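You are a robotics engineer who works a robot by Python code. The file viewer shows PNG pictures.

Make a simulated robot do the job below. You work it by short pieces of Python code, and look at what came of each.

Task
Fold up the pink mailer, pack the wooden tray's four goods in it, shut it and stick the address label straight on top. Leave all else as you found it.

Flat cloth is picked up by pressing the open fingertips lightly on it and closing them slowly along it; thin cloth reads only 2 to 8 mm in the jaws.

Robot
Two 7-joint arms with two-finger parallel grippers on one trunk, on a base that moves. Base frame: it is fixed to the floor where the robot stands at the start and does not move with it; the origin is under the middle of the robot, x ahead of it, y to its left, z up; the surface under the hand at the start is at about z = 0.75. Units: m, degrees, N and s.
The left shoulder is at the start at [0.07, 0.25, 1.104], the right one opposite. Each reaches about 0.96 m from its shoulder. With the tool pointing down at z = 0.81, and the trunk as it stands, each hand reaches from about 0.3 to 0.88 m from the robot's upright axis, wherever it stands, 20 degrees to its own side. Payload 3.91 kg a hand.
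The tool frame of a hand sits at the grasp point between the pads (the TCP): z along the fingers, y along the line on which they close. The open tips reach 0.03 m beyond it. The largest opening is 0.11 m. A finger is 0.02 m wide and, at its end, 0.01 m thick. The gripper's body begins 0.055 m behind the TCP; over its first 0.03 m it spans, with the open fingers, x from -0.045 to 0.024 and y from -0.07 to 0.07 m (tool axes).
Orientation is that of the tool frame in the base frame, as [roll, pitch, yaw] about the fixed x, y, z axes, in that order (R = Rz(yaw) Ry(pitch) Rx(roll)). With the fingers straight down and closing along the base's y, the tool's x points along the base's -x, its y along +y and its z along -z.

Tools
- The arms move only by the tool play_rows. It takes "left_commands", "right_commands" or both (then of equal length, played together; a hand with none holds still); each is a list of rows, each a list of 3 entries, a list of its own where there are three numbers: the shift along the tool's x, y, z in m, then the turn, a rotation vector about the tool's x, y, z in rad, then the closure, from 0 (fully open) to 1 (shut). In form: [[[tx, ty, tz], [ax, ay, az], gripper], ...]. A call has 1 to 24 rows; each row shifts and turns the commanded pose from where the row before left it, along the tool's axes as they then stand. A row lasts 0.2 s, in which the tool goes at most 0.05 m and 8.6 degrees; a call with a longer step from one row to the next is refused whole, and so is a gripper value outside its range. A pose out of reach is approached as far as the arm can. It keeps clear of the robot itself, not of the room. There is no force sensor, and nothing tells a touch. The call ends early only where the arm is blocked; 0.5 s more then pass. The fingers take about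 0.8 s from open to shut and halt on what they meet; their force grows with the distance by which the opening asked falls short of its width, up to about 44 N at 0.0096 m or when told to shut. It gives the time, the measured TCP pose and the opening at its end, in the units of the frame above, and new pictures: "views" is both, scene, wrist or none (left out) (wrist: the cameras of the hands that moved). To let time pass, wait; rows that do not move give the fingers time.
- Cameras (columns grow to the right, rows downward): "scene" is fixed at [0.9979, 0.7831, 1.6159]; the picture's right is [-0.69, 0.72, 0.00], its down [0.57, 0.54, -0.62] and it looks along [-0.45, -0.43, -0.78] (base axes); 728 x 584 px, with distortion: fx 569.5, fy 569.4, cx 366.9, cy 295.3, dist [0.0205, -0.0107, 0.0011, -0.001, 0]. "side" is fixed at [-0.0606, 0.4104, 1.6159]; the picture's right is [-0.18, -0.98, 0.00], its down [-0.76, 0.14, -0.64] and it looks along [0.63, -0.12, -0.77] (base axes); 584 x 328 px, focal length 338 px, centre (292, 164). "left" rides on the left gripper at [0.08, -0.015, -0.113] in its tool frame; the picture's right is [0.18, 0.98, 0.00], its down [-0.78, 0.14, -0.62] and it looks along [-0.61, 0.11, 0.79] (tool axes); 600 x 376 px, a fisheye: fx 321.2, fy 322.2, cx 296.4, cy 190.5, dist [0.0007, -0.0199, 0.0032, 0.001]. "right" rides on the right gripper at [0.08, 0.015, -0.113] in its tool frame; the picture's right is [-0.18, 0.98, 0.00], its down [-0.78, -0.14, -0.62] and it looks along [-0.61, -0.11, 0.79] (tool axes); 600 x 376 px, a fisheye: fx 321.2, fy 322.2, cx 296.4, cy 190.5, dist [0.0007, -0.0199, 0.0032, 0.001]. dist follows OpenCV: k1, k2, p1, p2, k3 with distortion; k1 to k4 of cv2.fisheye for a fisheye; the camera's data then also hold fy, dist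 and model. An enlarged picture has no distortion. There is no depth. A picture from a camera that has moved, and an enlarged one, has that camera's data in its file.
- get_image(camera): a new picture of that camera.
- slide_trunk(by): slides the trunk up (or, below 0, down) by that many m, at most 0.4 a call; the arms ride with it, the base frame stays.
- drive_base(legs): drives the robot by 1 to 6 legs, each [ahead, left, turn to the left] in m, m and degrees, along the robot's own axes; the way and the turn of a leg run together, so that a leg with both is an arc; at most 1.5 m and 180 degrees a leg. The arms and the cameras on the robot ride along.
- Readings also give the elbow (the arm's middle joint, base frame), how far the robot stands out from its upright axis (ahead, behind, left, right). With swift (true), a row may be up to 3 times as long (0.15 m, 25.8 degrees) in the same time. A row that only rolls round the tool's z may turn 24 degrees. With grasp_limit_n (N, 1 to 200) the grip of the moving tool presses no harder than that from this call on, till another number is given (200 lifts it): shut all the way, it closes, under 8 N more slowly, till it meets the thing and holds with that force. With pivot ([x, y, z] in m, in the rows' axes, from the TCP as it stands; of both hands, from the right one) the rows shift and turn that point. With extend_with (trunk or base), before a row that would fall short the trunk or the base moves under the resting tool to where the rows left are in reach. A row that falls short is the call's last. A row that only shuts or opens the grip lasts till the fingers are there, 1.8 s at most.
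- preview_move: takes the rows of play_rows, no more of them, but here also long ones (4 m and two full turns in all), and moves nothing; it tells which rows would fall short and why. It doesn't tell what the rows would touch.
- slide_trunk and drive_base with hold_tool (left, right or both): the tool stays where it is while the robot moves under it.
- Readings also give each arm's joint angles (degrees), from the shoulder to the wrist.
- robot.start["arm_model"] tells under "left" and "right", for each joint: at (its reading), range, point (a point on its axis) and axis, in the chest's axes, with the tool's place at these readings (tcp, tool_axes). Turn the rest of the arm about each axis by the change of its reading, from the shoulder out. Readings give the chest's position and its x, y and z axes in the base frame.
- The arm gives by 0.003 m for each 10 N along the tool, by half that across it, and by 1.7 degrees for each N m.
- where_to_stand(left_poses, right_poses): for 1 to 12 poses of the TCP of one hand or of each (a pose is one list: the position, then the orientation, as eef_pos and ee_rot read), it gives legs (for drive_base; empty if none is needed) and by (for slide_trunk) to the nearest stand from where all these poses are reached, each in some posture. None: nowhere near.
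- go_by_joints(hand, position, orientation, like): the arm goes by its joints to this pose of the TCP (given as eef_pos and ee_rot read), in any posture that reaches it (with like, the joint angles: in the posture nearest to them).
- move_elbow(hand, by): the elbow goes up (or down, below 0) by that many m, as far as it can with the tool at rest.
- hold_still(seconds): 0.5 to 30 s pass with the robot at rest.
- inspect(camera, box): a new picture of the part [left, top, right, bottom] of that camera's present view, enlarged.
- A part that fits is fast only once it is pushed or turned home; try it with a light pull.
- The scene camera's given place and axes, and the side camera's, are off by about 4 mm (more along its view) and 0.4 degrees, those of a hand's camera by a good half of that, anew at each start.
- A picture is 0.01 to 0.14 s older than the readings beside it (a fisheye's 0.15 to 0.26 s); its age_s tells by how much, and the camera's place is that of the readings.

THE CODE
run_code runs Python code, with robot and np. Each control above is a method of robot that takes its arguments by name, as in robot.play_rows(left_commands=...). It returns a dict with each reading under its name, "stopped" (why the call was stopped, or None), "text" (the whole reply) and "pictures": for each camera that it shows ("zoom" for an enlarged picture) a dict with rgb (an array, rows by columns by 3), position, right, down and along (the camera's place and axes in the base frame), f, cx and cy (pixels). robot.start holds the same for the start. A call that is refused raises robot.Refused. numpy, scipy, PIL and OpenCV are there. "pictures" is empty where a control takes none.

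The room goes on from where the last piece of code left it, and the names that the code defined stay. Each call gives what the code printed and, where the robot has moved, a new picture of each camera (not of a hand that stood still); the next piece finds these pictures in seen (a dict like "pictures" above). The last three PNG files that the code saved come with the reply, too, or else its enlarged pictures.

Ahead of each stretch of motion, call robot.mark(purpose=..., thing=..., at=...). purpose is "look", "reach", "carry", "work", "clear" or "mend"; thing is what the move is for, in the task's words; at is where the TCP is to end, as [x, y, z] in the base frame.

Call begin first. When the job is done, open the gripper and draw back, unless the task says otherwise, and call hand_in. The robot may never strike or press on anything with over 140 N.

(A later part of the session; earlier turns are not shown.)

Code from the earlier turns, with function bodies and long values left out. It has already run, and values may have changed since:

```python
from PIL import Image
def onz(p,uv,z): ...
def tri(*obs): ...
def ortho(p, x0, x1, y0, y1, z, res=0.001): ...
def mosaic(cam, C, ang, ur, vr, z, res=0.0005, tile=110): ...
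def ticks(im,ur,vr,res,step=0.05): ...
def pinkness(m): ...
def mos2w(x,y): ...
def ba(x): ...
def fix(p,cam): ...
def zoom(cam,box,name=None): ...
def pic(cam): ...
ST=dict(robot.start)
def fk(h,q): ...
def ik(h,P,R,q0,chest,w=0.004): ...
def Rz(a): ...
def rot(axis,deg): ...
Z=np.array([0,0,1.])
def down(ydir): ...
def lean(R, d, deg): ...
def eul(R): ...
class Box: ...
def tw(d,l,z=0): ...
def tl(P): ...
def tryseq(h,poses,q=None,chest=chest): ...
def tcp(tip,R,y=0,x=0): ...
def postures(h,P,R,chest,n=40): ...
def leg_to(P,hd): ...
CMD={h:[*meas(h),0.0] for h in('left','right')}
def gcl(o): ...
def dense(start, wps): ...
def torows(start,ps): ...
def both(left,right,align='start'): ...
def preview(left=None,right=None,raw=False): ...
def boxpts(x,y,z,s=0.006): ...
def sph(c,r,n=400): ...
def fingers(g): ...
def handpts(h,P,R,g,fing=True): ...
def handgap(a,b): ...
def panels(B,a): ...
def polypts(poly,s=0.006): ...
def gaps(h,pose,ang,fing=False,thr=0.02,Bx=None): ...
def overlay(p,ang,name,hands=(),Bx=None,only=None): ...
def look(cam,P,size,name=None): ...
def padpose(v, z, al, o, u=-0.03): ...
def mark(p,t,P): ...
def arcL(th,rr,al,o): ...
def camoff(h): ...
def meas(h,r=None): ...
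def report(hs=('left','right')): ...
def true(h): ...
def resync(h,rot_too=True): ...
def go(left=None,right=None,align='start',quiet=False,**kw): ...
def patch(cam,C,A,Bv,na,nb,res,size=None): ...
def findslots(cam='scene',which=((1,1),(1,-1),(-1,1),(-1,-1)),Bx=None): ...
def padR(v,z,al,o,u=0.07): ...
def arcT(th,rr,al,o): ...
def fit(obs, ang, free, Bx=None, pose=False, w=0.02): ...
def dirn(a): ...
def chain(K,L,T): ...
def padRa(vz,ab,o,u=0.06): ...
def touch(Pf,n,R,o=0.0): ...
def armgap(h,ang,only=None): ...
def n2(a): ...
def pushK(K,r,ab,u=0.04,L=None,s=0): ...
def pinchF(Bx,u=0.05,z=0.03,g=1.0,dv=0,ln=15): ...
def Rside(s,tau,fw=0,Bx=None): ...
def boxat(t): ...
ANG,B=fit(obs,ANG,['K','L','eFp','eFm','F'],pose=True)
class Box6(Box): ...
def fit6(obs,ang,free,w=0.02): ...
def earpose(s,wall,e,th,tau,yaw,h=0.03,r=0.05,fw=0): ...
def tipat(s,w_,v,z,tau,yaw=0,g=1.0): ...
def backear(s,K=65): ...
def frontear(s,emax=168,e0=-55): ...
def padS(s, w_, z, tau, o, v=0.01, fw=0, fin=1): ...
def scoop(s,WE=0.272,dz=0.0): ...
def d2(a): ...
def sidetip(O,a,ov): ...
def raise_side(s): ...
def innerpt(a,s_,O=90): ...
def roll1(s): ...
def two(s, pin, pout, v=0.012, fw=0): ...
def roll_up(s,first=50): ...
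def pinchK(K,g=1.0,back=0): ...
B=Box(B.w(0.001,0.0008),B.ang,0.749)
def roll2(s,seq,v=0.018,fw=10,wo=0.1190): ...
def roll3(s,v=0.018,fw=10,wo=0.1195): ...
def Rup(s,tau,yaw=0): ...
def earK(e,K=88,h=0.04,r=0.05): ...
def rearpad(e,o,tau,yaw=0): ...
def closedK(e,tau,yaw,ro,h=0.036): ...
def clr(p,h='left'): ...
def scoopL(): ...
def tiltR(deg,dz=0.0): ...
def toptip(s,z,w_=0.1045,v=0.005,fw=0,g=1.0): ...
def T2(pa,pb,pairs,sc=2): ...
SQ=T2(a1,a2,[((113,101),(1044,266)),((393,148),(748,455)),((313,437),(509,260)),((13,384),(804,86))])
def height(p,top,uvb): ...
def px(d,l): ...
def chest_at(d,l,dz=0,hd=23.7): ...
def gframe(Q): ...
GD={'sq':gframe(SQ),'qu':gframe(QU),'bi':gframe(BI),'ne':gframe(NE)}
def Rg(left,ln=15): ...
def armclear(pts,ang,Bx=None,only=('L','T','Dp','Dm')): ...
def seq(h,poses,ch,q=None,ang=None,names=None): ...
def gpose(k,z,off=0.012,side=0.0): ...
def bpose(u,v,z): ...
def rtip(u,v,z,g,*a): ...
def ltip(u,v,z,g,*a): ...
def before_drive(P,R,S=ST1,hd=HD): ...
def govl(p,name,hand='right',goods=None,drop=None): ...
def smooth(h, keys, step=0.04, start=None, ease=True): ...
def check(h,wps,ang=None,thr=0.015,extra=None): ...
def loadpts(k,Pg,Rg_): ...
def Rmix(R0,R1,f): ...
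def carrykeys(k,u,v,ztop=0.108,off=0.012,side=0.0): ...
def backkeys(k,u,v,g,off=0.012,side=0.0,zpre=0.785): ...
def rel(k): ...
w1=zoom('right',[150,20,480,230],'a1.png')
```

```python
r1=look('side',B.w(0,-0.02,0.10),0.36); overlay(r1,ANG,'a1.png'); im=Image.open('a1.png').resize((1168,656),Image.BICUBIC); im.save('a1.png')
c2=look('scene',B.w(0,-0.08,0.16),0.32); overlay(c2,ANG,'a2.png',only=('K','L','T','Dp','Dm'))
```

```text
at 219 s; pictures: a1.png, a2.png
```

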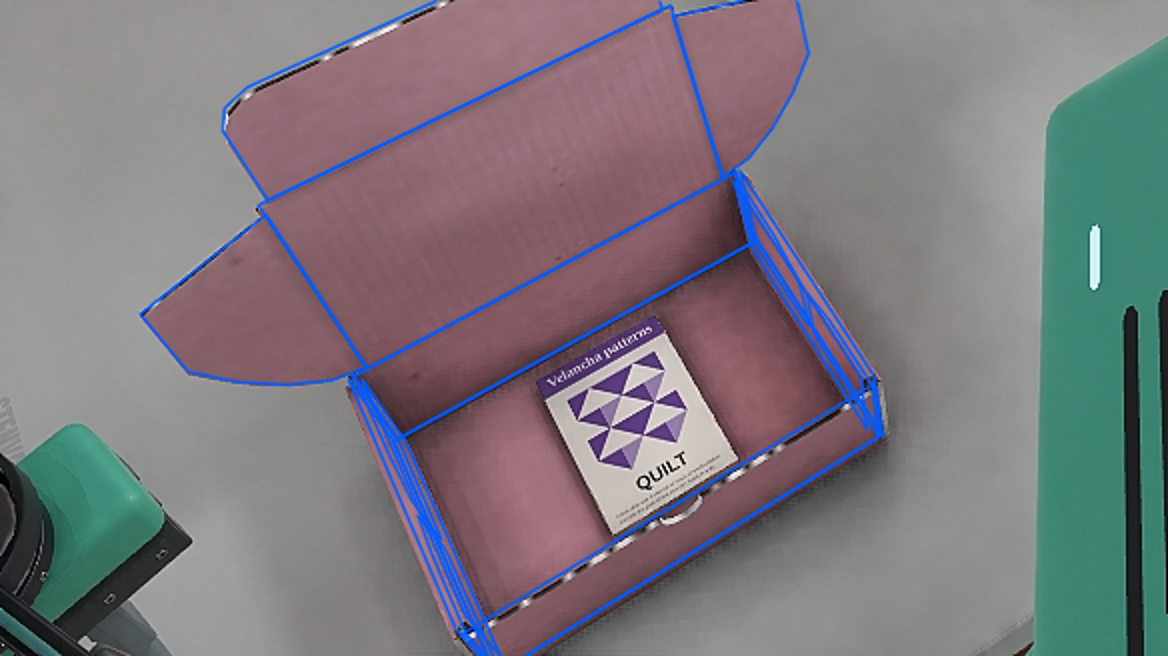

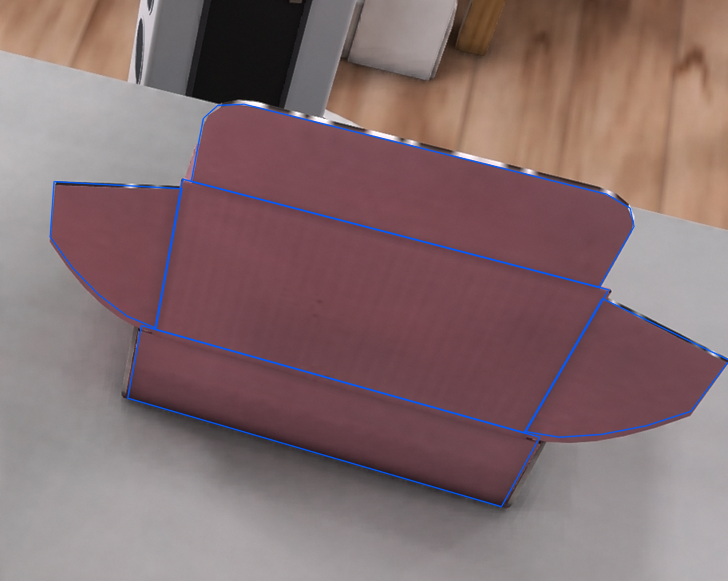

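```python
Pt,Rt=true('right'); LP=loadpts('sq',Pt-0.005*GD['sq']['left'],Rt)
keys=carrykeys('sq',-0.003,0.002,off=-0.003,side=0.0062)+[bpose(-0.003,-0.001,0.03)+(None,)]
wp=smooth('right',keys)+[bpose(-0.003,-0.001,0.0115)+(None,0.01)]
check('right',wp,extra=LP,thr=0.02)
mark('carry','40 squares pack into the mailer',wp[-1][0])
go(right=wp)
w1=zoom('right',[60,0,540,300],'a1.png')
```

```text
right gaps {'L': 9, 'T': 17, 'base': 9, 'load-base': 9, 'F': 19}
right tip(box) [-1.8 -1.2 13.4] err [ 1.1 -0.2  1.9] read-cam [-0.2  0.8  0.4] rot err [ 0.1 -0.  -0.2] open 0.0993 q [  96.   16. -116.  116. -108.   71.  120.]
at 224 s; pictures: scene, right, side, a1.png
```

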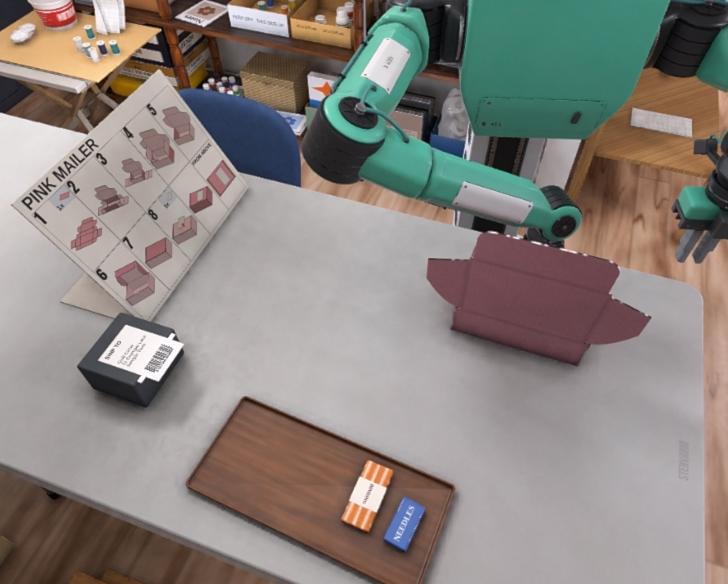

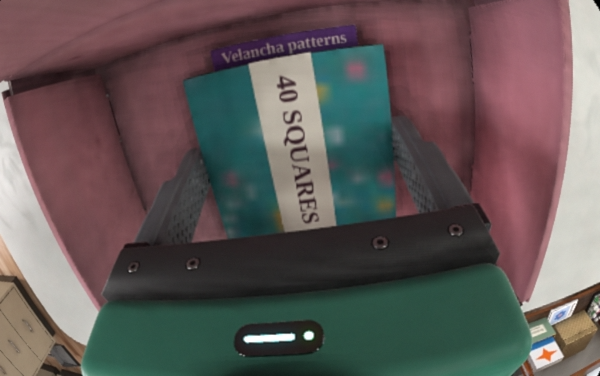

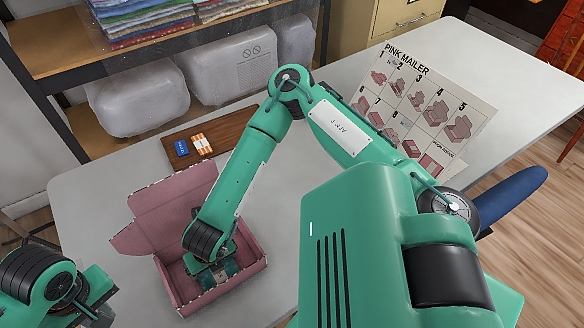

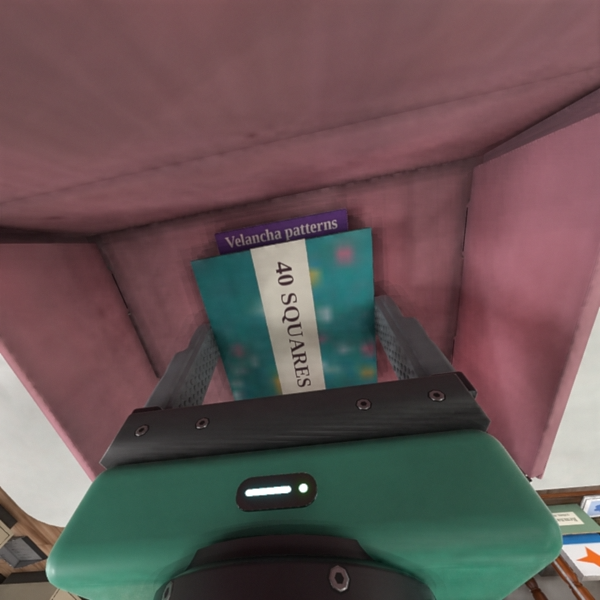

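```python
mark('clear','40 squares pack',bpose(-0.003,-0.001,0.03)[0])
go(right=[(None,None,0.0)],quiet=True)
keys=[bpose(-0.003,0.001,0.04)+(0.0,)]+backkeys('bi',-0.003,0.002,gcl(0.064),off=0.012,zpre=0.78)
wp=smooth('right',keys)+[gpose('bi',0.7565)+(None,0.012)]; check('right',wp)
mark('reach','binding',wp[-1][0])
go(right=wp); rel('bi')
if true('right')[0][2]+0.03*true('right')[1][2,2]<0.759:
    go(right=[(None,None,gcl(0.035))]); rel('bi')
w1=zoom('right',[150,20,480,230],'a1.png')
r1=look('side',B.w(0,0,0.05),0.22); Image.fromarray(r1['rgb']).resize((1168,656),Image.BICUBIC).save('a2.png')
```

```text
right gaps {'L': 12}
right tip(box) [-153.7 -408.2    9. ] err [-1.9 -0.2  1.5] read-cam [-0.5  0.7  0.2] rot err [ 0.1 -0.  -0. ] open 0.0638 q [  89.   25. -114.   53.  -85.   62.   48.]
side -1.8 fwd -11.7 z 0.7580
right tip(box) [-153.3 -407.8    9. ] err [-1.4  0.2  1.5] read-cam [ 0.4  0.2 -0.1] rot err [-0.  -0.1 -0.1] open 0.043 q [  89.   25. -114.   52.  -85.   62.   48.]
side -1.5 fwd -12.2 z 0.7580
at 233 s; pictures: scene, right, side, a1.png, a2.png
```

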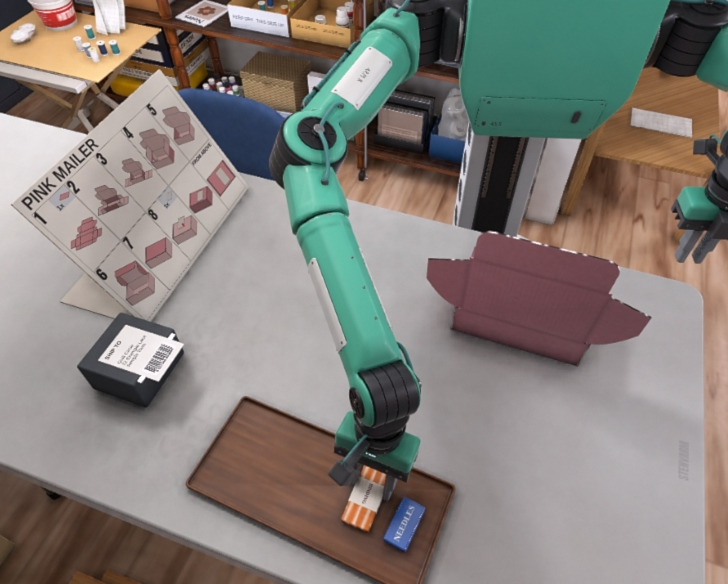

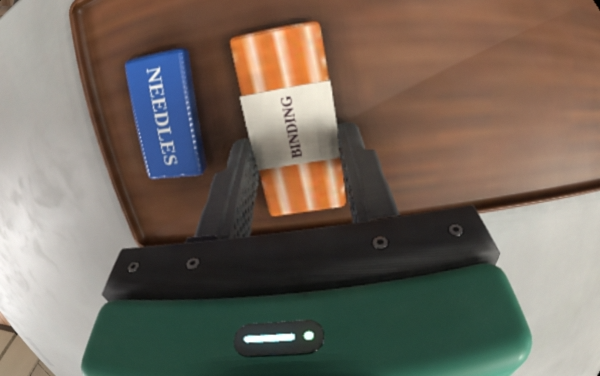

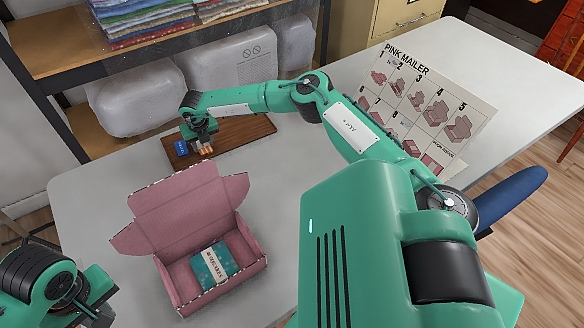

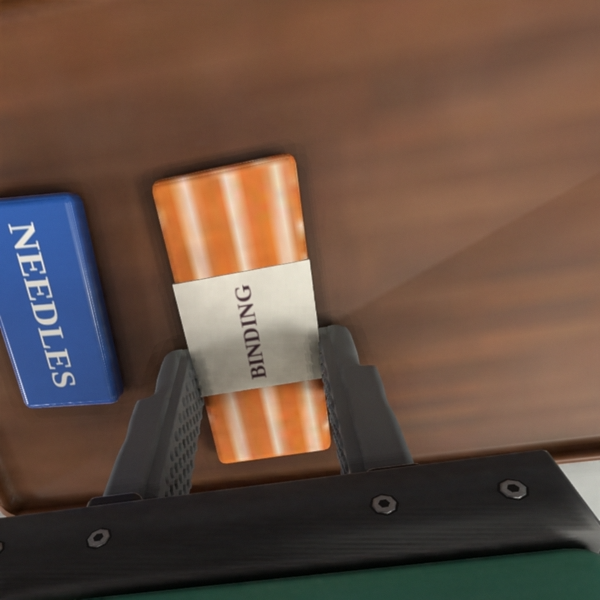

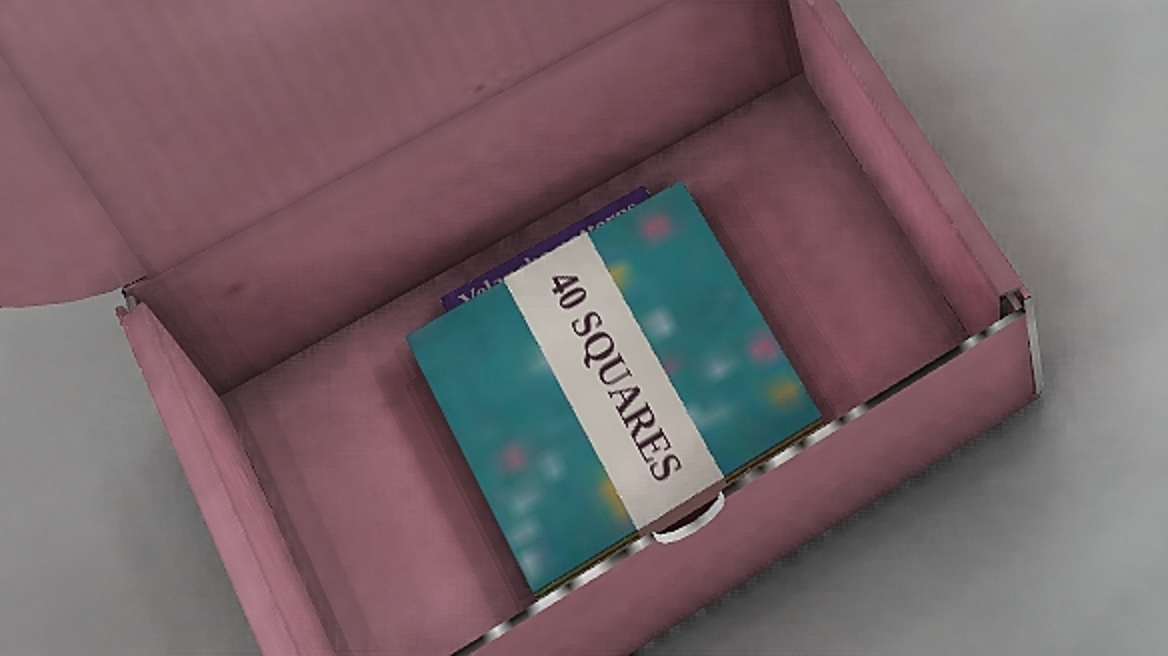

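```python
Pt,Rt=true('right'); LP=loadpts('bi',Pt+0.0015*GD['bi']['left'],Rt)
keys=carrykeys('bi',0.02,0.006)+[bpose(0.026,0.007,0.04)+(None,)]
wp=smooth('right',keys)+[bpose(0.026,0.007,0.0212)+(None,0.01)]
check('right',wp,extra=LP,thr=0.02)
mark('carry','binding into the mailer',wp[-1][0])
go(right=wp); print(armgap('right',ANG))
w1=zoom('right',[60,0,540,300],'a1.png')
```

```text
right gaps {'L': 18, 'load-K': 19, 'base': 18, 'load-base': 16}
right tip(box) [26.8  6.5 23.6] err [ 0.7 -0.4  2.4] read-cam [-0.2  0.8 -0.3] rot err [ 0.1  0.  -0.2] open 0.0429 q [  97.   12. -115.  114. -104.   72.  121.]
{'L': 72, 'T': 48, 'Dp': 116, 'Dm': 77}
at 240 s; pictures: scene, right, side, a1.png
```

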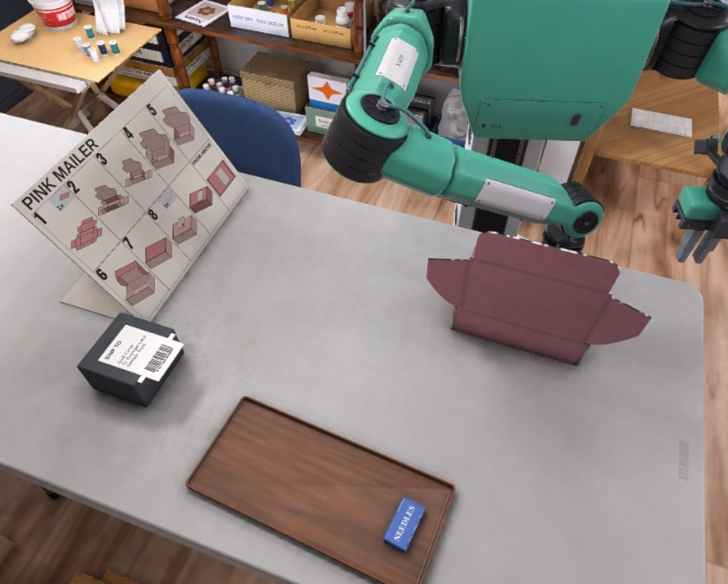

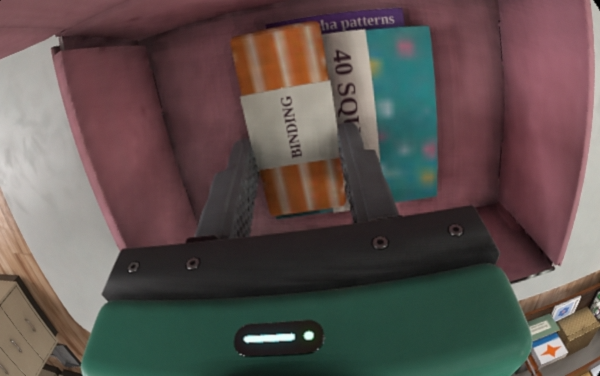

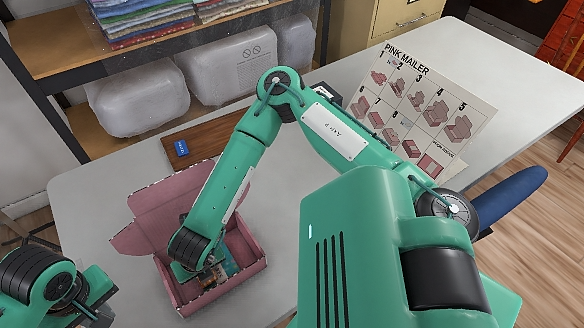

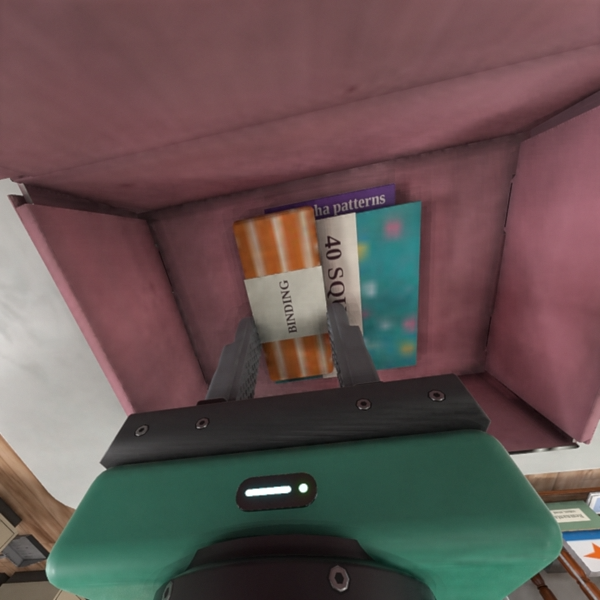

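```python
chest=(np.array(ST['chest position']),np.array(ST['chest axes']).T)
keys=backkeys('ne',0.02,0.006,gcl(0.054),off=0.012,zpre=0.78)
seq('right',keys+[gpose('ne',0.757)],chest)
mark('clear','binding',bpose(0.026,0.007,0.04)[0])
go(right=[bpose(0.026,0.007,0.025)+(None,),(None,None,gcl(0.055))],quiet=True)
wp=smooth('right',keys)+[gpose('ne',0.7572)+(None,0.012)]; check('right',wp)
print(robot.preview_move(right_commands=torows(CMD['right'],dense(CMD['right'],wp)[1::2]+[wp[-1][:3]]))['text'][:400])
```

```text
0 right [ 100.   15. -108.  116.  -99.   77.  119.] err 0.000 0.0 elbow [0.27 0.06 1.16] clear 64
  1 right [ 103.   24. -107.  126.  -98.   79.  119.] err 0.000 0.0 elbow [ 0.27 -0.01  1.18] clear 91
  2 right [ 102.   51. -108.  141. -103.   82.  108.] err 0.000 0.0 elbow [ 0.21 -0.18  1.15] clear 131
  3 right [ 100.   70. -105.  129. -103.   80.   77.] err 0.000 0.0 elbow [ 0.13 -0.28  1.12] clear 131
  4 right [  94.   48. -101.   95.  -99.   77.   69.] err 0.000 0.0 elbow [ 0.22 -0.16  1.12] clear 114
  5 right [ 87.  18. -97.  48. -96.  75.  56.] err 0.000 0.0 elbow [0.28 0.03 1.08] clear 106
  6 right [ 83.  12. -95.  33. -97.  73.  47.] err 0.000 0.0 elbow [0.27 0.08 1.05] clear 79
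  7 right [ 81.  11. -95.  31. -98.  71.  46.] err 0.000 0.0 elbow [0.27 0.08 1.04] clear 64
right gaps {}
Traceback (most recent call last):
  File "code115", line 7, in <module>
    print(robot.preview_move(right_commands=torows(CMD['right'],dense(CMD['right'],wp)[1::2]+[wp[-1][:3]]))['text'][:400])
                                            ~~~~~~^^^^^^^^^^^^^^^^^^^^^^^^^^^^^^^^^^^^^^^^^^^^^^^^^^^^^^^^
  File "code13", line 20, in torows
    rows.append([[float(x) for x in R0.T@(P-P0)],[float(x) for x in Rot.from_matrix(R0.T@R).as_rotvec()],float(np.clip(g,0,1))]); P0,R0=P,R
                                                                                                               ~~~~~~~^^^^^^^
TypeError: '>=' not supported between instances of 'NoneType' and 'int'
at 241 s; pictures: scene, right, side
```

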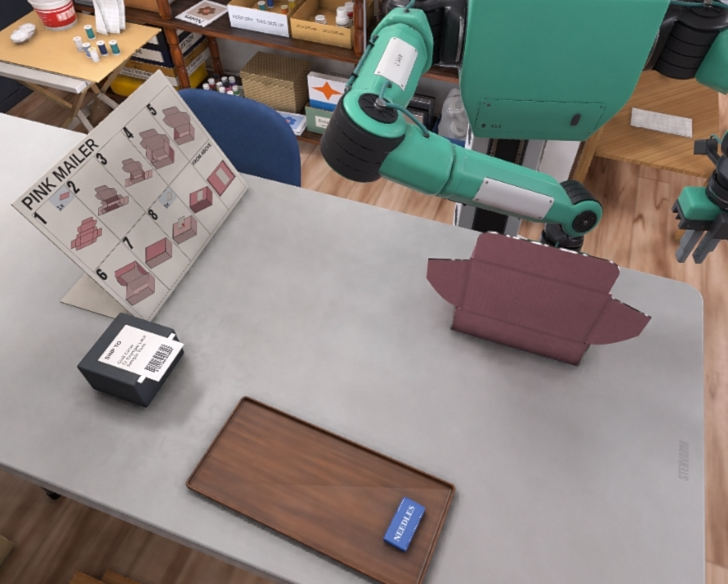

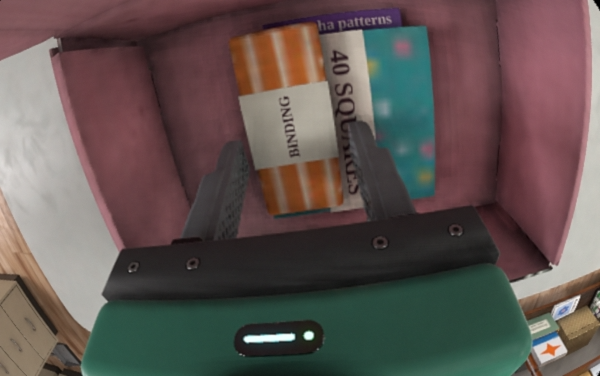

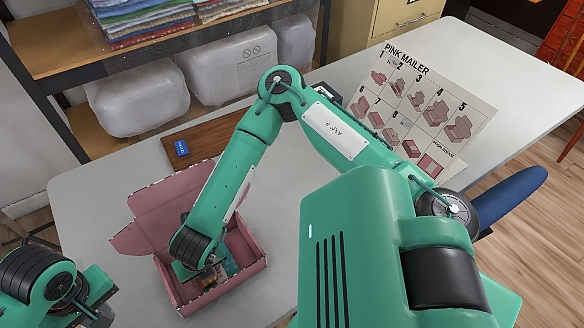

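```python
keys=backkeys('ne',0.02,0.006,gcl(0.049),off=0.012,zpre=0.78)
keys=[bpose(0.026,0.007,0.05)+(gcl(0.055),)]+keys
wp=smooth('right',keys)+[gpose('ne',0.7572)+(None,0.012)]; check('right',wp)
mark('reach','needles tin',wp[-1][0])
go(right=wp); rel('ne'); print(armgap('right',ANG))
if true('right')[0][2]+0.03*true('right')[1][2,2]<0.7595:
    go(right=[(None,None,gcl(0.025))]); rel('ne')
w1=zoom('right',[150,20,480,230],'a1.png')
```

```text
right gaps {}
right tip(box) [ -85.5 -430.2    8.4] err [ 1.1 -1.2  0.2] read-cam [ 0.4  0.7 -0.2] rot err [ 0.2  0.  -0.2] open 0.0486 q [  86.   12. -110.   33.  -84.   66.   47.]
side 1.3 fwd -11.0 z 0.7574
{'L': 105, 'T': 91, 'Dp': 268, 'Dm': 86}
right tip(box) [ -85.9 -429.5    8. ] err [ 0.7 -0.6 -0.2] read-cam [0.3 0.3 0. ] rot err [-0.  -0.1 -0.3] open 0.0349 q [  86.   12. -110.   33.  -84.   66.   47.]
side 0.8 fwd -11.6 z 0.7570
at 249 s; pictures: scene, right, side, a1.png
```

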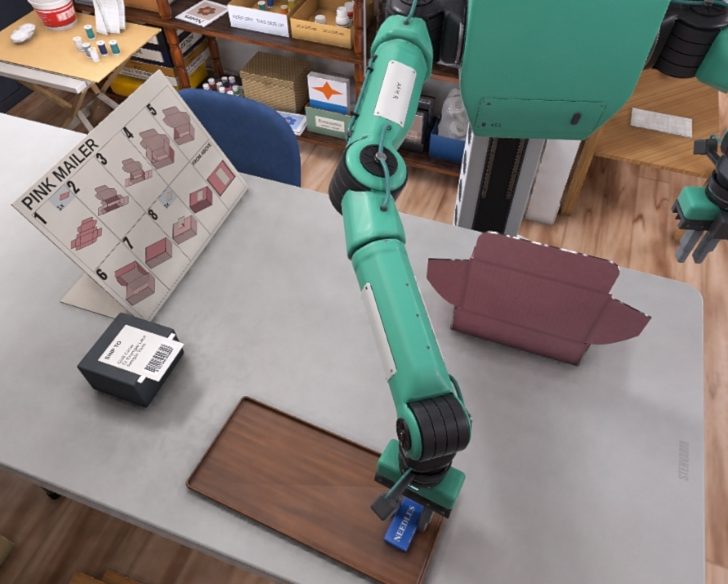

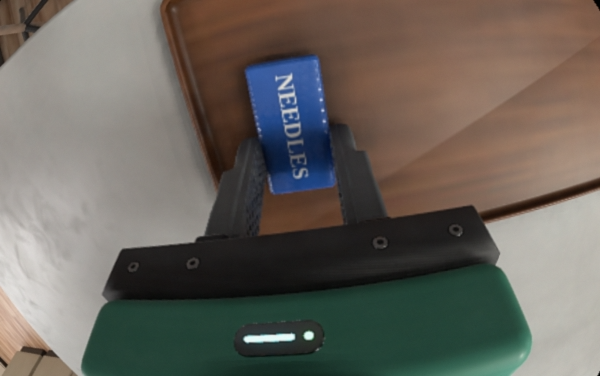

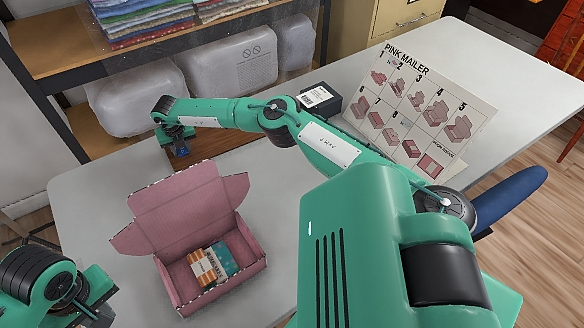

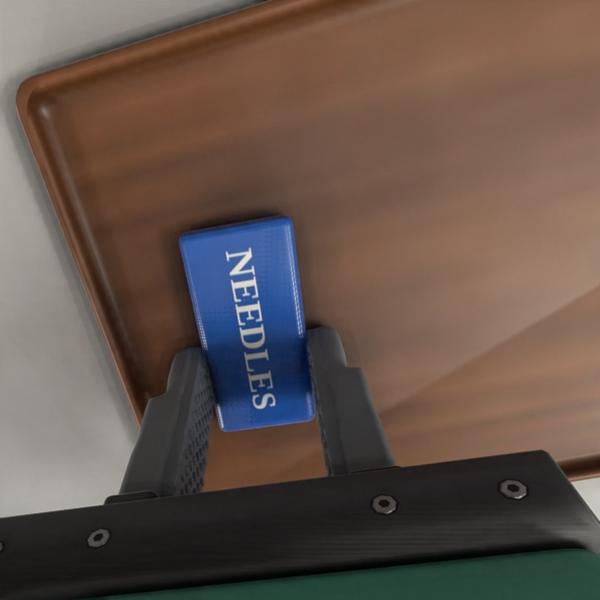

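```python
Pt,Rt=true('right'); LP=loadpts('ne',Pt,Rt)
keys=carrykeys('ne',-0.025,0.006)+[bpose(-0.033,0.007,0.042)+(None,)]
wp=smooth('right',keys)+[bpose(-0.033,0.007,0.0232)+(None,0.01)]
check('right',wp,extra=LP,thr=0.02)
mark('carry','needles tin into the mailer',wp[-1][0])
go(right=wp); print(armgap('right',ANG))
w1=zoom('right',[60,0,540,300],'a1.png')
```

```text
right gaps {'L': 18}
right tip(box) [-35.2   7.8  23.9] err [-2.2  0.8  0.8] read-cam [-0.   0.3  0.5] rot err [ 0.1 -0.  -0. ] open 0.0349 q [  98.   20. -117.  122. -108.   71.  122.]
{'L': 75, 'T': 65, 'Dp': 154, 'Dm': 79}
at 255 s; pictures: scene, right, side, a1.png
```

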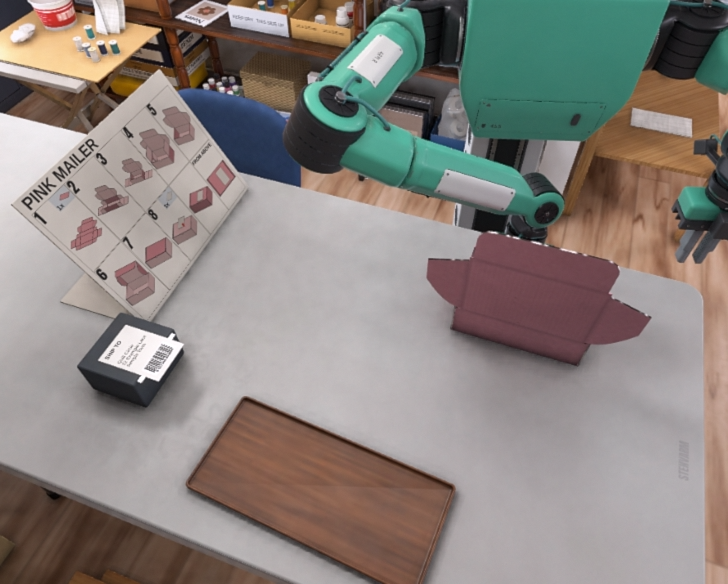

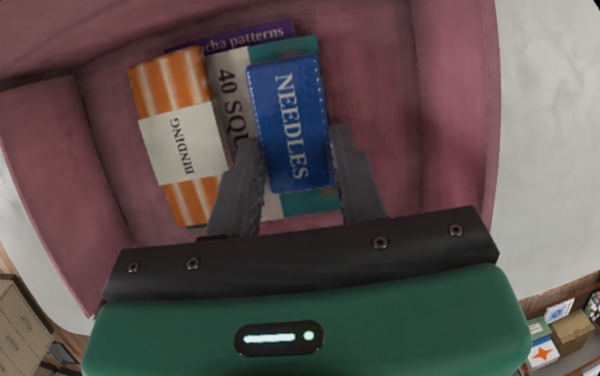

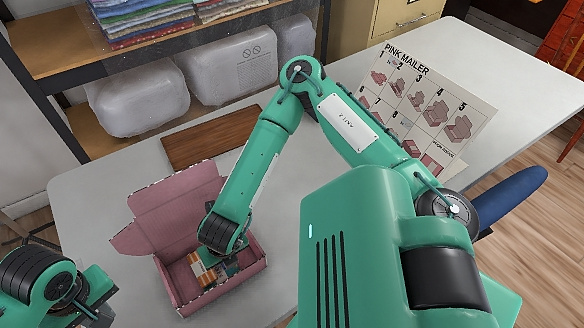

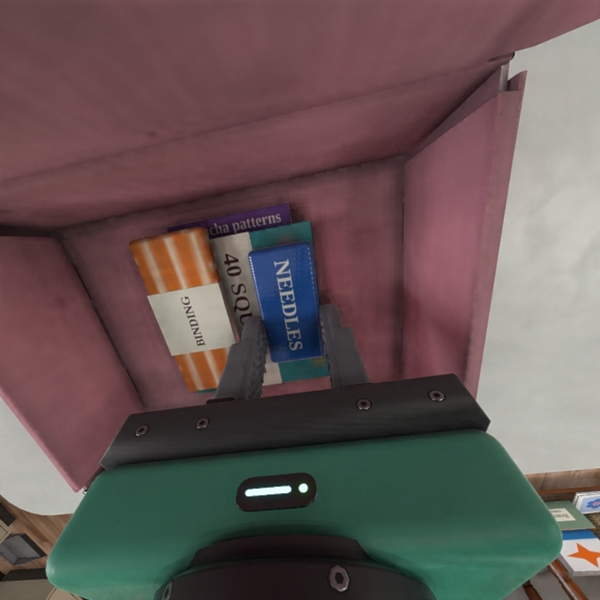

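```python
def lidfr(th,K=None):
    K=ANG['K'] if K is None else K; p1=chain(K,0,0)[1]; H=B.w(0,p1[0],p1[1]); t=np.radians(th)
    return H,np.cos(t)*B.V+np.sin(t)*Z,np.sin(t)*B.V-np.cos(t)*Z
def angs(th,phi=0,T=0,K=None):
    K=ANG['K'] if K is None else K; return dict(ANG,K=K,L=180-th-K,Dp=phi,Dm=phi,T=T)
def dpose(s,th,phi,a,r,beta,cam,back=0,K=None):
    # cam=+1: camera away from the crease, -1: toward it
    H,rh,nh=lidfr(th,K); p=np.radians(phi); f=s*B.U*np.cos(p)+nh*np.sin(p); b=np.radians(beta)
    z=-rh*np.cos(b)-f*np.sin(b); x=cam*(f*np.cos(b)-rh*np.sin(b)); R=np.stack([x,np.cross(z,x),z],1)
    return tcp(H+s*0.1045*B.U+a*f+r*rh,R)-back*z,R
def tpose(s,th,T,sd=0.035,u=0.086,K=None,al=0):
    H,rh,nh=lidfr(th,K); t=np.radians(T); td=rh*np.cos(t)+nh*np.sin(t); a=np.radians(al)
    z=-s*B.U*np.cos(a)+td*np.sin(a); x=-td*np.cos(a)-s*B.U*np.sin(a); R=np.stack([x,np.cross(z,x),z],1)
    return tcp(H+0.1455*rh+sd*td+s*u*B.U,R),R
TH0=180-ANG['K']-ANG['L']; print(TH0)
PL=dict(a=0.048,r=0.103,beta=5,cam=1); PR=dict(a=0.048,r=0.105,beta=3,cam=-1)
steps=[(TH0,0),(TH0,30),(TH0,60),(TH0,97),(75,97),(55,96),(45,94),(36,93)]
for th,ph in steps:
    l=dpose(1,th,ph,**PL)+(0.98,); r_=dpose(-1,th,ph,**PR)+(0.98,)
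    print(th,ph,gaps('left',l,angs(th,ph),thr=0.02),gaps('right',r_,angs(th,ph),thr=0.02),round(handgap(l,r_),3))
for st in[(-0.36,0.36,0,23.1),(-0.36,0.36,0.12,23.1),(-0.42,0.36,0,23.1)]:
    print(st); ch=chest_at(*st)
    q=seq('left',[dpose(1,th,ph,**PL) for th,ph in steps[::1]]+[tpose(1,60,0,u=0.16),tpose(1,60,0),tpose(1,50,35),tpose(1,40,70),tpose(1,32,100),tpose(1,18,98)],ch)
    q=seq('right',[dpose(-1,th,ph,**PR) for th,ph in steps[::1]],ch)
```

```text
96.37907586868575
96.37907586868575 0 {'T': 13} {} 0.167
96.37907586868575 30 {'T': 13} {} 0.174
96.37907586868575 60 {'T': 11} {} 0.117
96.37907586868575 97 {'T': 7} {'T': 16} 0.051
75 97 {'T': 7} {'T': 16} 0.051
55 96 {'T': 7} {'T': 17} 0.053
45 94 {'T': 8} {'T': 19} 0.058
36 93 {'T': 8} {} 0.061
(-0.36, 0.36, 0, 23.1)
  0 left [ 91.  34. -86.  83.  99. -95. -40.] err 0.000 0.0 elbow [0.06 0.8  1.12] clear 82
  1 left [ 98.  36. -95.  90. 102. -89.  -6.] err 0.000 0.0 elbow [0.05 0.82 1.15] clear 82
  2 left [102.  35. -99.  95. 103. -85.  29.] err 0.000 0.0 elbow [0.05 0.81 1.17] clear 80
  3 left [ 105.   30. -103.   94.  103.  -85.   70.] err 0.000 0.0 elbow [0.06 0.78 1.19] clear 73
  4 left [ 103.   36. -103.  117.   77.  -78.   90.] err 0.000 0.0 elbow [0.05 0.82 1.18] clear 135
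  5 left [  96.   37. -106.  131.   45.  -84.  107.] err 0.000 0.0 elbow [0.05 0.83 1.13] clear 208
  6 left [  89.   37. -109.  135.   27.  -89.  110.] err 0.000 0.0 elbow [0.05 0.82 1.1 ] clear 236
  7 left [  80.   37. -110.  136.    9.  -95.  110.] err 0.000 0.0 elbow [0.05 0.82 1.04] clear 244
  8 left [ 74.  66. -89. 103.  -1.  52.  46.] err 0.000 0.0 elbow [-0.1   0.96  1.06] clear 181
  9 left [ 73.  59. -88. 106.  -2.  43.  47.] err 0.000 0.0 elbow [-0.06  0.93  1.04] clear 120
  10 left [ 59.  61. -76. 111. -10.  41.   4.] err 0.000 0.0 elbow [-0.09  0.94  1.  ] clear 139
  11 left [ 45.  59. -65. 110. -19.  42. -40.] err 0.000 0.0 elbow [-0.12  0.94  0.95] clear 146
  12 left [ 36.  55. -56. 107. -26.  46. -75.] err 0.000 0.0 elbow [-0.13  0.92  0.91] clear 143
  13 left [ 30.  53. -54. 105. -29.  48. -89.] err 0.000 0.0 elbow [-0.14  0.91  0.89] clear 154
  0 right [ 99.  29. -98.  81. -75.  90. -38.] err 0.000 0.0 elbow [ 0.06 -0.08  1.16] clear 80
  1 right [ 103.   30. -102.   88.  -73.   86.   -4.] err 0.000 0.0 elbow [ 0.05 -0.08  1.18] clear 80
  2 right [ 106.   29. -105.   91.  -72.   83.   30.] err 0.000 0.0 elbow [ 0.05 -0.08  1.2 ] clear 77
  3 right [ 107.   24. -107.   91.  -71.   83.   69.] err 0.000 0.0 elbow [ 0.06 -0.05  1.21] clear 71
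  4 right [ 106.   30. -106.  114.  -98.   76.   92.] err 0.000 0.0 elbow [ 0.04 -0.08  1.2 ] clear 131
  5 right [ 101.   30. -109.  128. -129.   81.  111.] err 0.000 0.0 elbow [ 0.05 -0.09  1.16] clear 204
  6 right [  98.   28. -116.  132. -145.   86.  119.] err 0.000 0.0 elbow [ 0.06 -0.07  1.15] clear 233
  7 right [  98.   23. -125.  134. -158.   92.  128.] err 0.000 0.0 elbow [ 0.07 -0.04  1.15] clear 236
(-0.36, 0.36, 0.12, 23.1)
  0 left [ 80.  33. -86.  82.  90. -88. -41.] err 0.000 0.0 elbow [0.06 0.8  1.17] clear 82
  1 left [ 83.  36. -90.  90.  90. -84.  -6.] err 0.000 0.0 elbow [0.05 0.82 1.18] clear 82
  2 left [ 85.  35. -94.  94.  89. -82.  29.] err 0.000 0.0 elbow [0.06 0.81 1.2 ] clear 80
  3 left [ 88.  30. -97.  94.  89. -83.  71.] err 0.000 0.0 elbow [0.07 0.78 1.21] clear 73
  4 left [ 84.  36. -99. 115.  60. -78.  91.] err 0.000 0.0 elbow [0.05 0.82 1.19] clear 135
  5 left [  73.   37. -103.  125.   26.  -83.  104.] err 0.000 0.0 elbow [0.03 0.83 1.13] clear 208
  6 left [  65.   38. -104.  126.    7.  -87.  104.] err 0.000 0.0 elbow [0.02 0.83 1.08] clear 238
  7 left [  55.   38. -101.  124.  -11.  -88.  103.] err 0.000 0.0 elbow [-0.01  0.83  1.04] clear 258
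  8 left [ 53.  60. -76.  95.  -8.  56.  39.] err 0.000 0.0 elbow [-0.1   0.94  1.1 ] clear 181
  9 left [ 53.  54. -77.  98. -10.  47.  41.] err 0.000 0.0 elbow [-0.07  0.91  1.08] clear 120
  10 left [ 40.  54. -66. 101. -19.  47.  -2.] err 0.000 0.0 elbow [-0.11  0.91  1.04] clear 139
  11 left [ 28.  50. -56.  98. -28.  50. -46.] err 0.000 0.0 elbow [-0.14  0.9   0.99] clear 146
  12 left [ 22.  44. -48.  93. -35.  55. -82.] err 0.000 0.0 elbow [-0.16  0.87  0.96] clear 143
  13 left [ 19.  41. -46.  89. -38.  58. -96.] err 0.000 0.0 elbow [-0.17  0.86  0.94] clear 154
  0 right [  89.   28. -100.   81.  -82.   81.  -39.] err 0.000 0.0 elbow [ 0.06 -0.07  1.21] clear 80
  1 right [  90.   30. -101.   87.  -84.   80.   -4.] err 0.000 0.0 elbow [ 0.06 -0.08  1.22] clear 80
  2 right [  91.   29. -102.   91.  -85.   79.   31.] err 0.000 0.0 elbow [ 0.06 -0.08  1.23] clear 77
  3 right [  92.   25. -103.   90.  -86.   80.   72.] err 0.000 0.0 elbow [ 0.07 -0.05  1.23] clear 71
  4 right [  88.   30. -104.  112. -115.   76.   94.] err 0.000 0.0 elbow [ 0.06 -0.09  1.21] clear 131
  5 right [  84.   30. -112.  123. -147.   81.  113.] err 0.000 0.0 elbow [ 0.06 -0.08  1.18] clear 204
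  6 right [  85.   25. -123.  124. -161.   84.  124.] err 0.000 0.0 elbow [ 0.07 -0.06  1.18] clear 232
  7 right [  95.    8. -145.  123. -164.   87.  150.] err 0.000 0.0 elbow [0.1  0.06 1.25] clear 231
(-0.42, 0.36, 0, 23.1)
  0 left [ 92.  27. -87.  67.  98. -96. -49.] err 0.000 0.0 elbow [0.02 0.76 1.12] clear 82
  1 left [ 97.  30. -95.  76. 102. -89. -14.] err 0.000 0.0 elbow [0.01 0.78 1.15] clear 82
  2 left [ 101.   29. -100.   81.  103.  -86.   21.] err 0.000 0.0 elbow [0.01 0.78 1.17] clear 80
  3 left [ 103.   25. -103.   81.  104.  -86.   61.] err 0.000 0.0 elbow [0.02 0.75 1.19] clear 73
  4 left [ 102.   33. -102.  106.   78.  -76.   82.] err 0.000 0.0 elbow [-0.    0.8   1.17] clear 135
  5 left [  94.   37. -103.  122.   46.  -79.   99.] err 0.000 0.0 elbow [-0.01  0.82  1.12] clear 208
  6 left [  87.   38. -104.  126.   28.  -83.  103.] err 0.000 0.0 elbow [-0.01  0.83  1.09] clear 238
  7 left [  79.   38. -105.  127.   11.  -87.  104.] err 0.000 0.0 elbow [-0.02  0.83  1.04] clear 258
  8 left [ 75.  59. -87.  91.  -2.  57.  48.] err 0.000 0.0 elbow [-0.12  0.93  1.05] clear 181
  9 left [ 74.  53. -87.  95.  -3.  48.  49.] err 0.000 0.0 elbow [-0.09  0.91  1.04] clear 120
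  10 left [ 61.  55. -75. 100. -12.  46.   7.] err 0.000 0.0 elbow [-0.12  0.92  0.99] clear 139
  11 left [ 48.  53. -64. 100. -21.  48. -37.] err 0.000 0.0 elbow [-0.14  0.91  0.94] clear 146
  12 left [ 40.  49. -56.  96. -28.  52. -72.] err 0.000 0.0 elbow [-0.15  0.89  0.9 ] clear 143
  13 left [ 35.  47. -53.  94. -31.  53. -86.] err 0.000 0.0 elbow [-0.17  0.88  0.88] clear 154
  0 right [ 98.  22. -98.  66. -75.  92. -47.] err 0.000 0.0 elbow [ 0.02 -0.03  1.15] clear 80
  1 right [ 102.   24. -103.   73.  -72.   87.  -13.] err 0.000 0.0 elbow [ 0.01 -0.05  1.18] clear 80
  2 right [ 104.   24. -105.   78.  -71.   85.   21.] err 0.000 0.0 elbow [ 0.01 -0.04  1.19] clear 77
  3 right [ 105.   20. -107.   77.  -70.   84.   61.] err 0.000 0.0 elbow [ 0.01 -0.02  1.2 ] clear 71
  4 right [ 105.   28. -106.  103.  -97.   74.   83.] err 0.000 0.0 elbow [-0.01 -0.07  1.19] clear 131
  5 right [  99.   30. -108.  119. -128.   77.  103.] err 0.000 0.0 elbow [-0.01 -0.09  1.15] clear 204
  6 right [  97.   30. -113.  124. -145.   80.  111.] err 0.000 0.0 elbow [-0.   -0.08  1.14] clear 236
  7 right [  97.   26. -121.  125. -158.   84.  120.] err 0.000 0.0 elbow [ 0.01 -0.06  1.14] clear 254
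at 255 s; pictures: none, as the robot has not moved
```

```python
S2=tw(-0.36,0.355); HD2=23.1
mark('clear','needles tin',bpose(-0.08,0.03,0.2)[0])
go(right=[bpose(-0.033,0.007,0.0248)+(None,),(None,None,gcl(0.043))],quiet=True)
Rup_=Rz(45)@Rg(B.U,6)
keys=[bpose(-0.033,0.008,0.10)+(gcl(0.043),),(tcp(B.w(-0.09,0.015,0.22),Rup_),Rup_,gcl(0.03))]
wp=smooth('right',keys); check('right',wp,thr=0.025)
go(right=wp)
r=robot.drive_base(legs=[leg_to(S2,HD2)]); ST.update(r); print(r['stopped'],ST['robot x, y, heading'],tl(np.r_[ST['robot x, y, heading'][:2],0]))
resync('left'); resync('right'); report(); chest=(np.array(ST['chest position']),np.array(ST['chest axes']).T)
r1=look('side',B.w(0,-0.04,0.13),0.40); overlay(r1,ANG,'a1.png',only=('F','K','L','T','Dp','Dm')); im=Image.open('a1.png').resize((1168,656),Image.BICUBIC); im.save('a1.png')
c2=look('scene',B.w(0,-0.08,0.16),0.33); overlay(c2,ANG,'a2.png',only=('K','L','T','Dp','Dm'))
```

```text
right gaps {'L': 21, 'T': 23}
right tip(box) [-91.1  15.8 220.7] err [-1.2  0.8  0.7] read-cam [ 0.2  0.  -0.2] rot err [ 0.1 -0.  -0.4] open 0.0302 q [ 114.   38. -100.  129.  -77.   79.   60.]
None [-0.1713, 0.3113, 23.3] [-0.36    0.3542  0.    ]
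left tip(box) [189.6  90.8 181. ] err [0. 0. 0.] read-cam [-0.   0.9 -0.6] rot err [0. 0. 0.] open 0.0164 q [  83.   51.  -72.  124.   93. -102.   72.]
right tip(box) [-125.   132.3  221.7] err [0. 0. 0.] read-cam [ 0.2  0.3 -0.1] rot err [0. 0. 0.] open 0.0302 q [ 114.   38. -100.  129.  -77.   79.   60.]
at 260 s; pictures: scene, right, left, side, a1.png, a2.png
```

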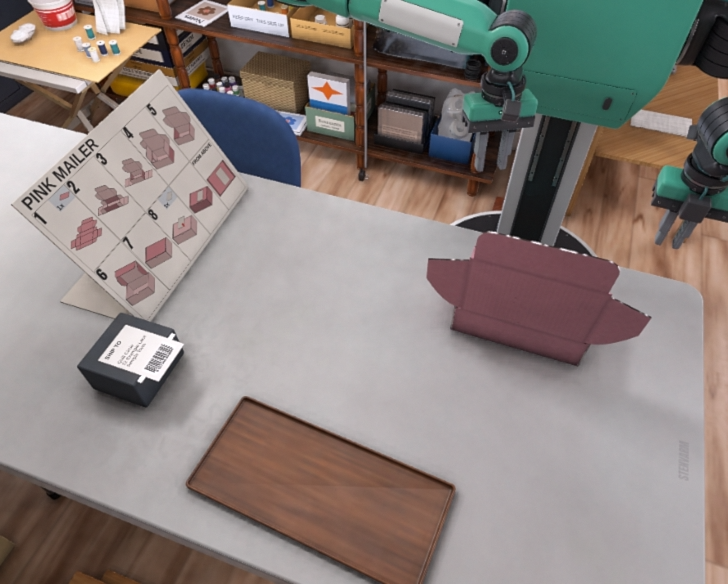

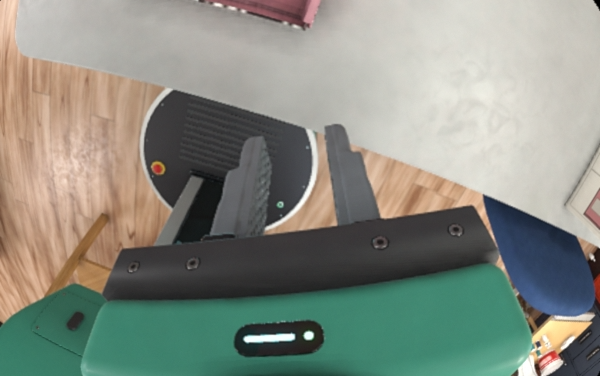

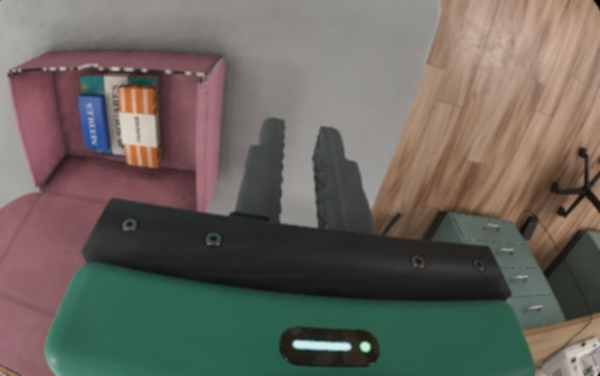

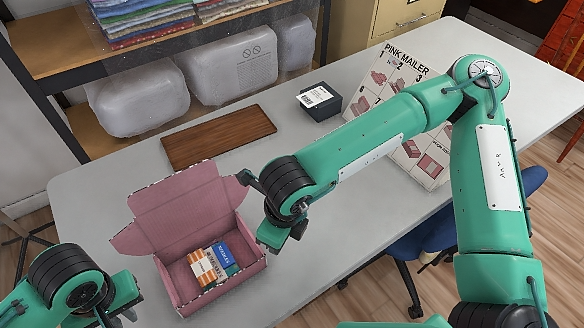

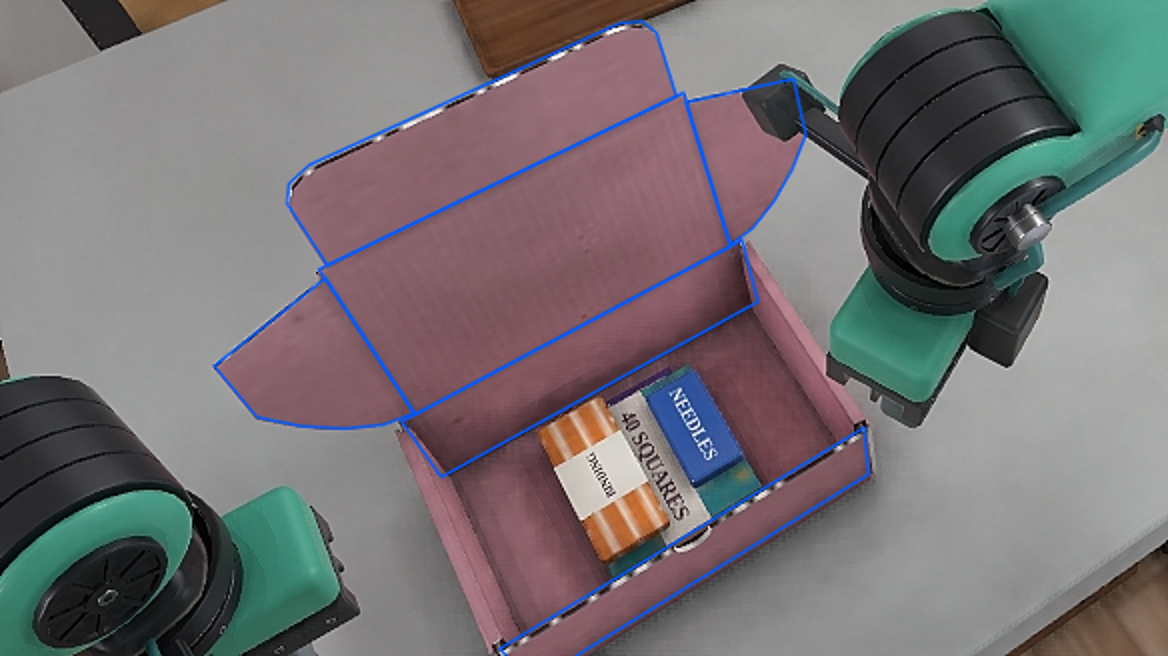

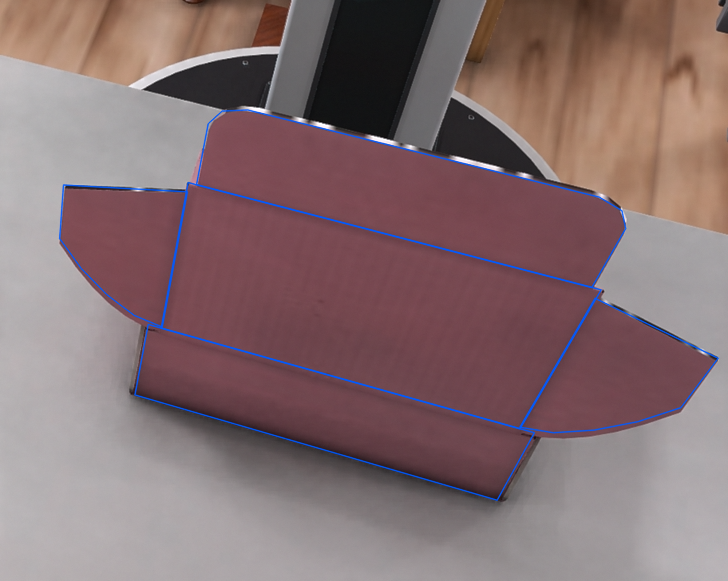

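```python
g30=gcl(0.03)
Pl,Rl=dpose(1,TH0,0,back=0.035,**PL); Pr,Rr=dpose(-1,TH0,0,back=0.035,**PR)
wl=smooth('left',[(Pl+0.06*B.V+0.015*B.U+0.012*Z,Rmix(CMD['left'][1],Rl,0.75),g30),(Pl,Rl,g30)])
wr=smooth('right',[(Pr+0.06*B.V+0.012*Z,Rmix(CMD['right'][1],Rr,0.8),g30),(Pr,Rr,g30)])
check('left',wl,thr=0.025); check('right',wr,thr=0.025); print(len(wl),len(wr))
mark('reach',"mailer lid's side flaps",dpose(-1,TH0,0,**PR)[0])
go(left=wl,right=wr)
wl1=zoom('left',[120,10,480,236]); overlay(wl1,ANG,'a1.png',hands=('left',),only=('L','Dp'))
wr1=zoom('right',[120,10,480,236]); overlay(wr1,ANG,'a2.png',hands=('right',),only=('L','Dm','T'))
c2=look('scene',B.w(0,-0.08,0.2),0.33); overlay(c2,ANG,'a3.png',hands=('left','right'),only=('L','T','Dp','Dm'))
```

```text
left gaps {'Dp': 18}
right gaps {'Dm': 18}
13 10
left tip(box) [155.6 -93.  213.8] err [ 0.1 -0.9 -0.5] read-cam [-0.9  0.7 -0. ] rot err [ 0.1 -0.2  0.1] open 0.0292 q [  90.   33.  -76.   82.   96. -103.  -40.]
right tip(box) [-155.3  -94.   214.5] err [-0.9 -1.8 -1.9] read-cam [ 0.   0.6 -0.2] rot err [0.3 0.  0.2] open 0.0302 q [102.  28. -96.  80. -72.  93. -38.]
at 263 s; pictures: scene, right, left, side, a1.png, a2.png, a3.png
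```

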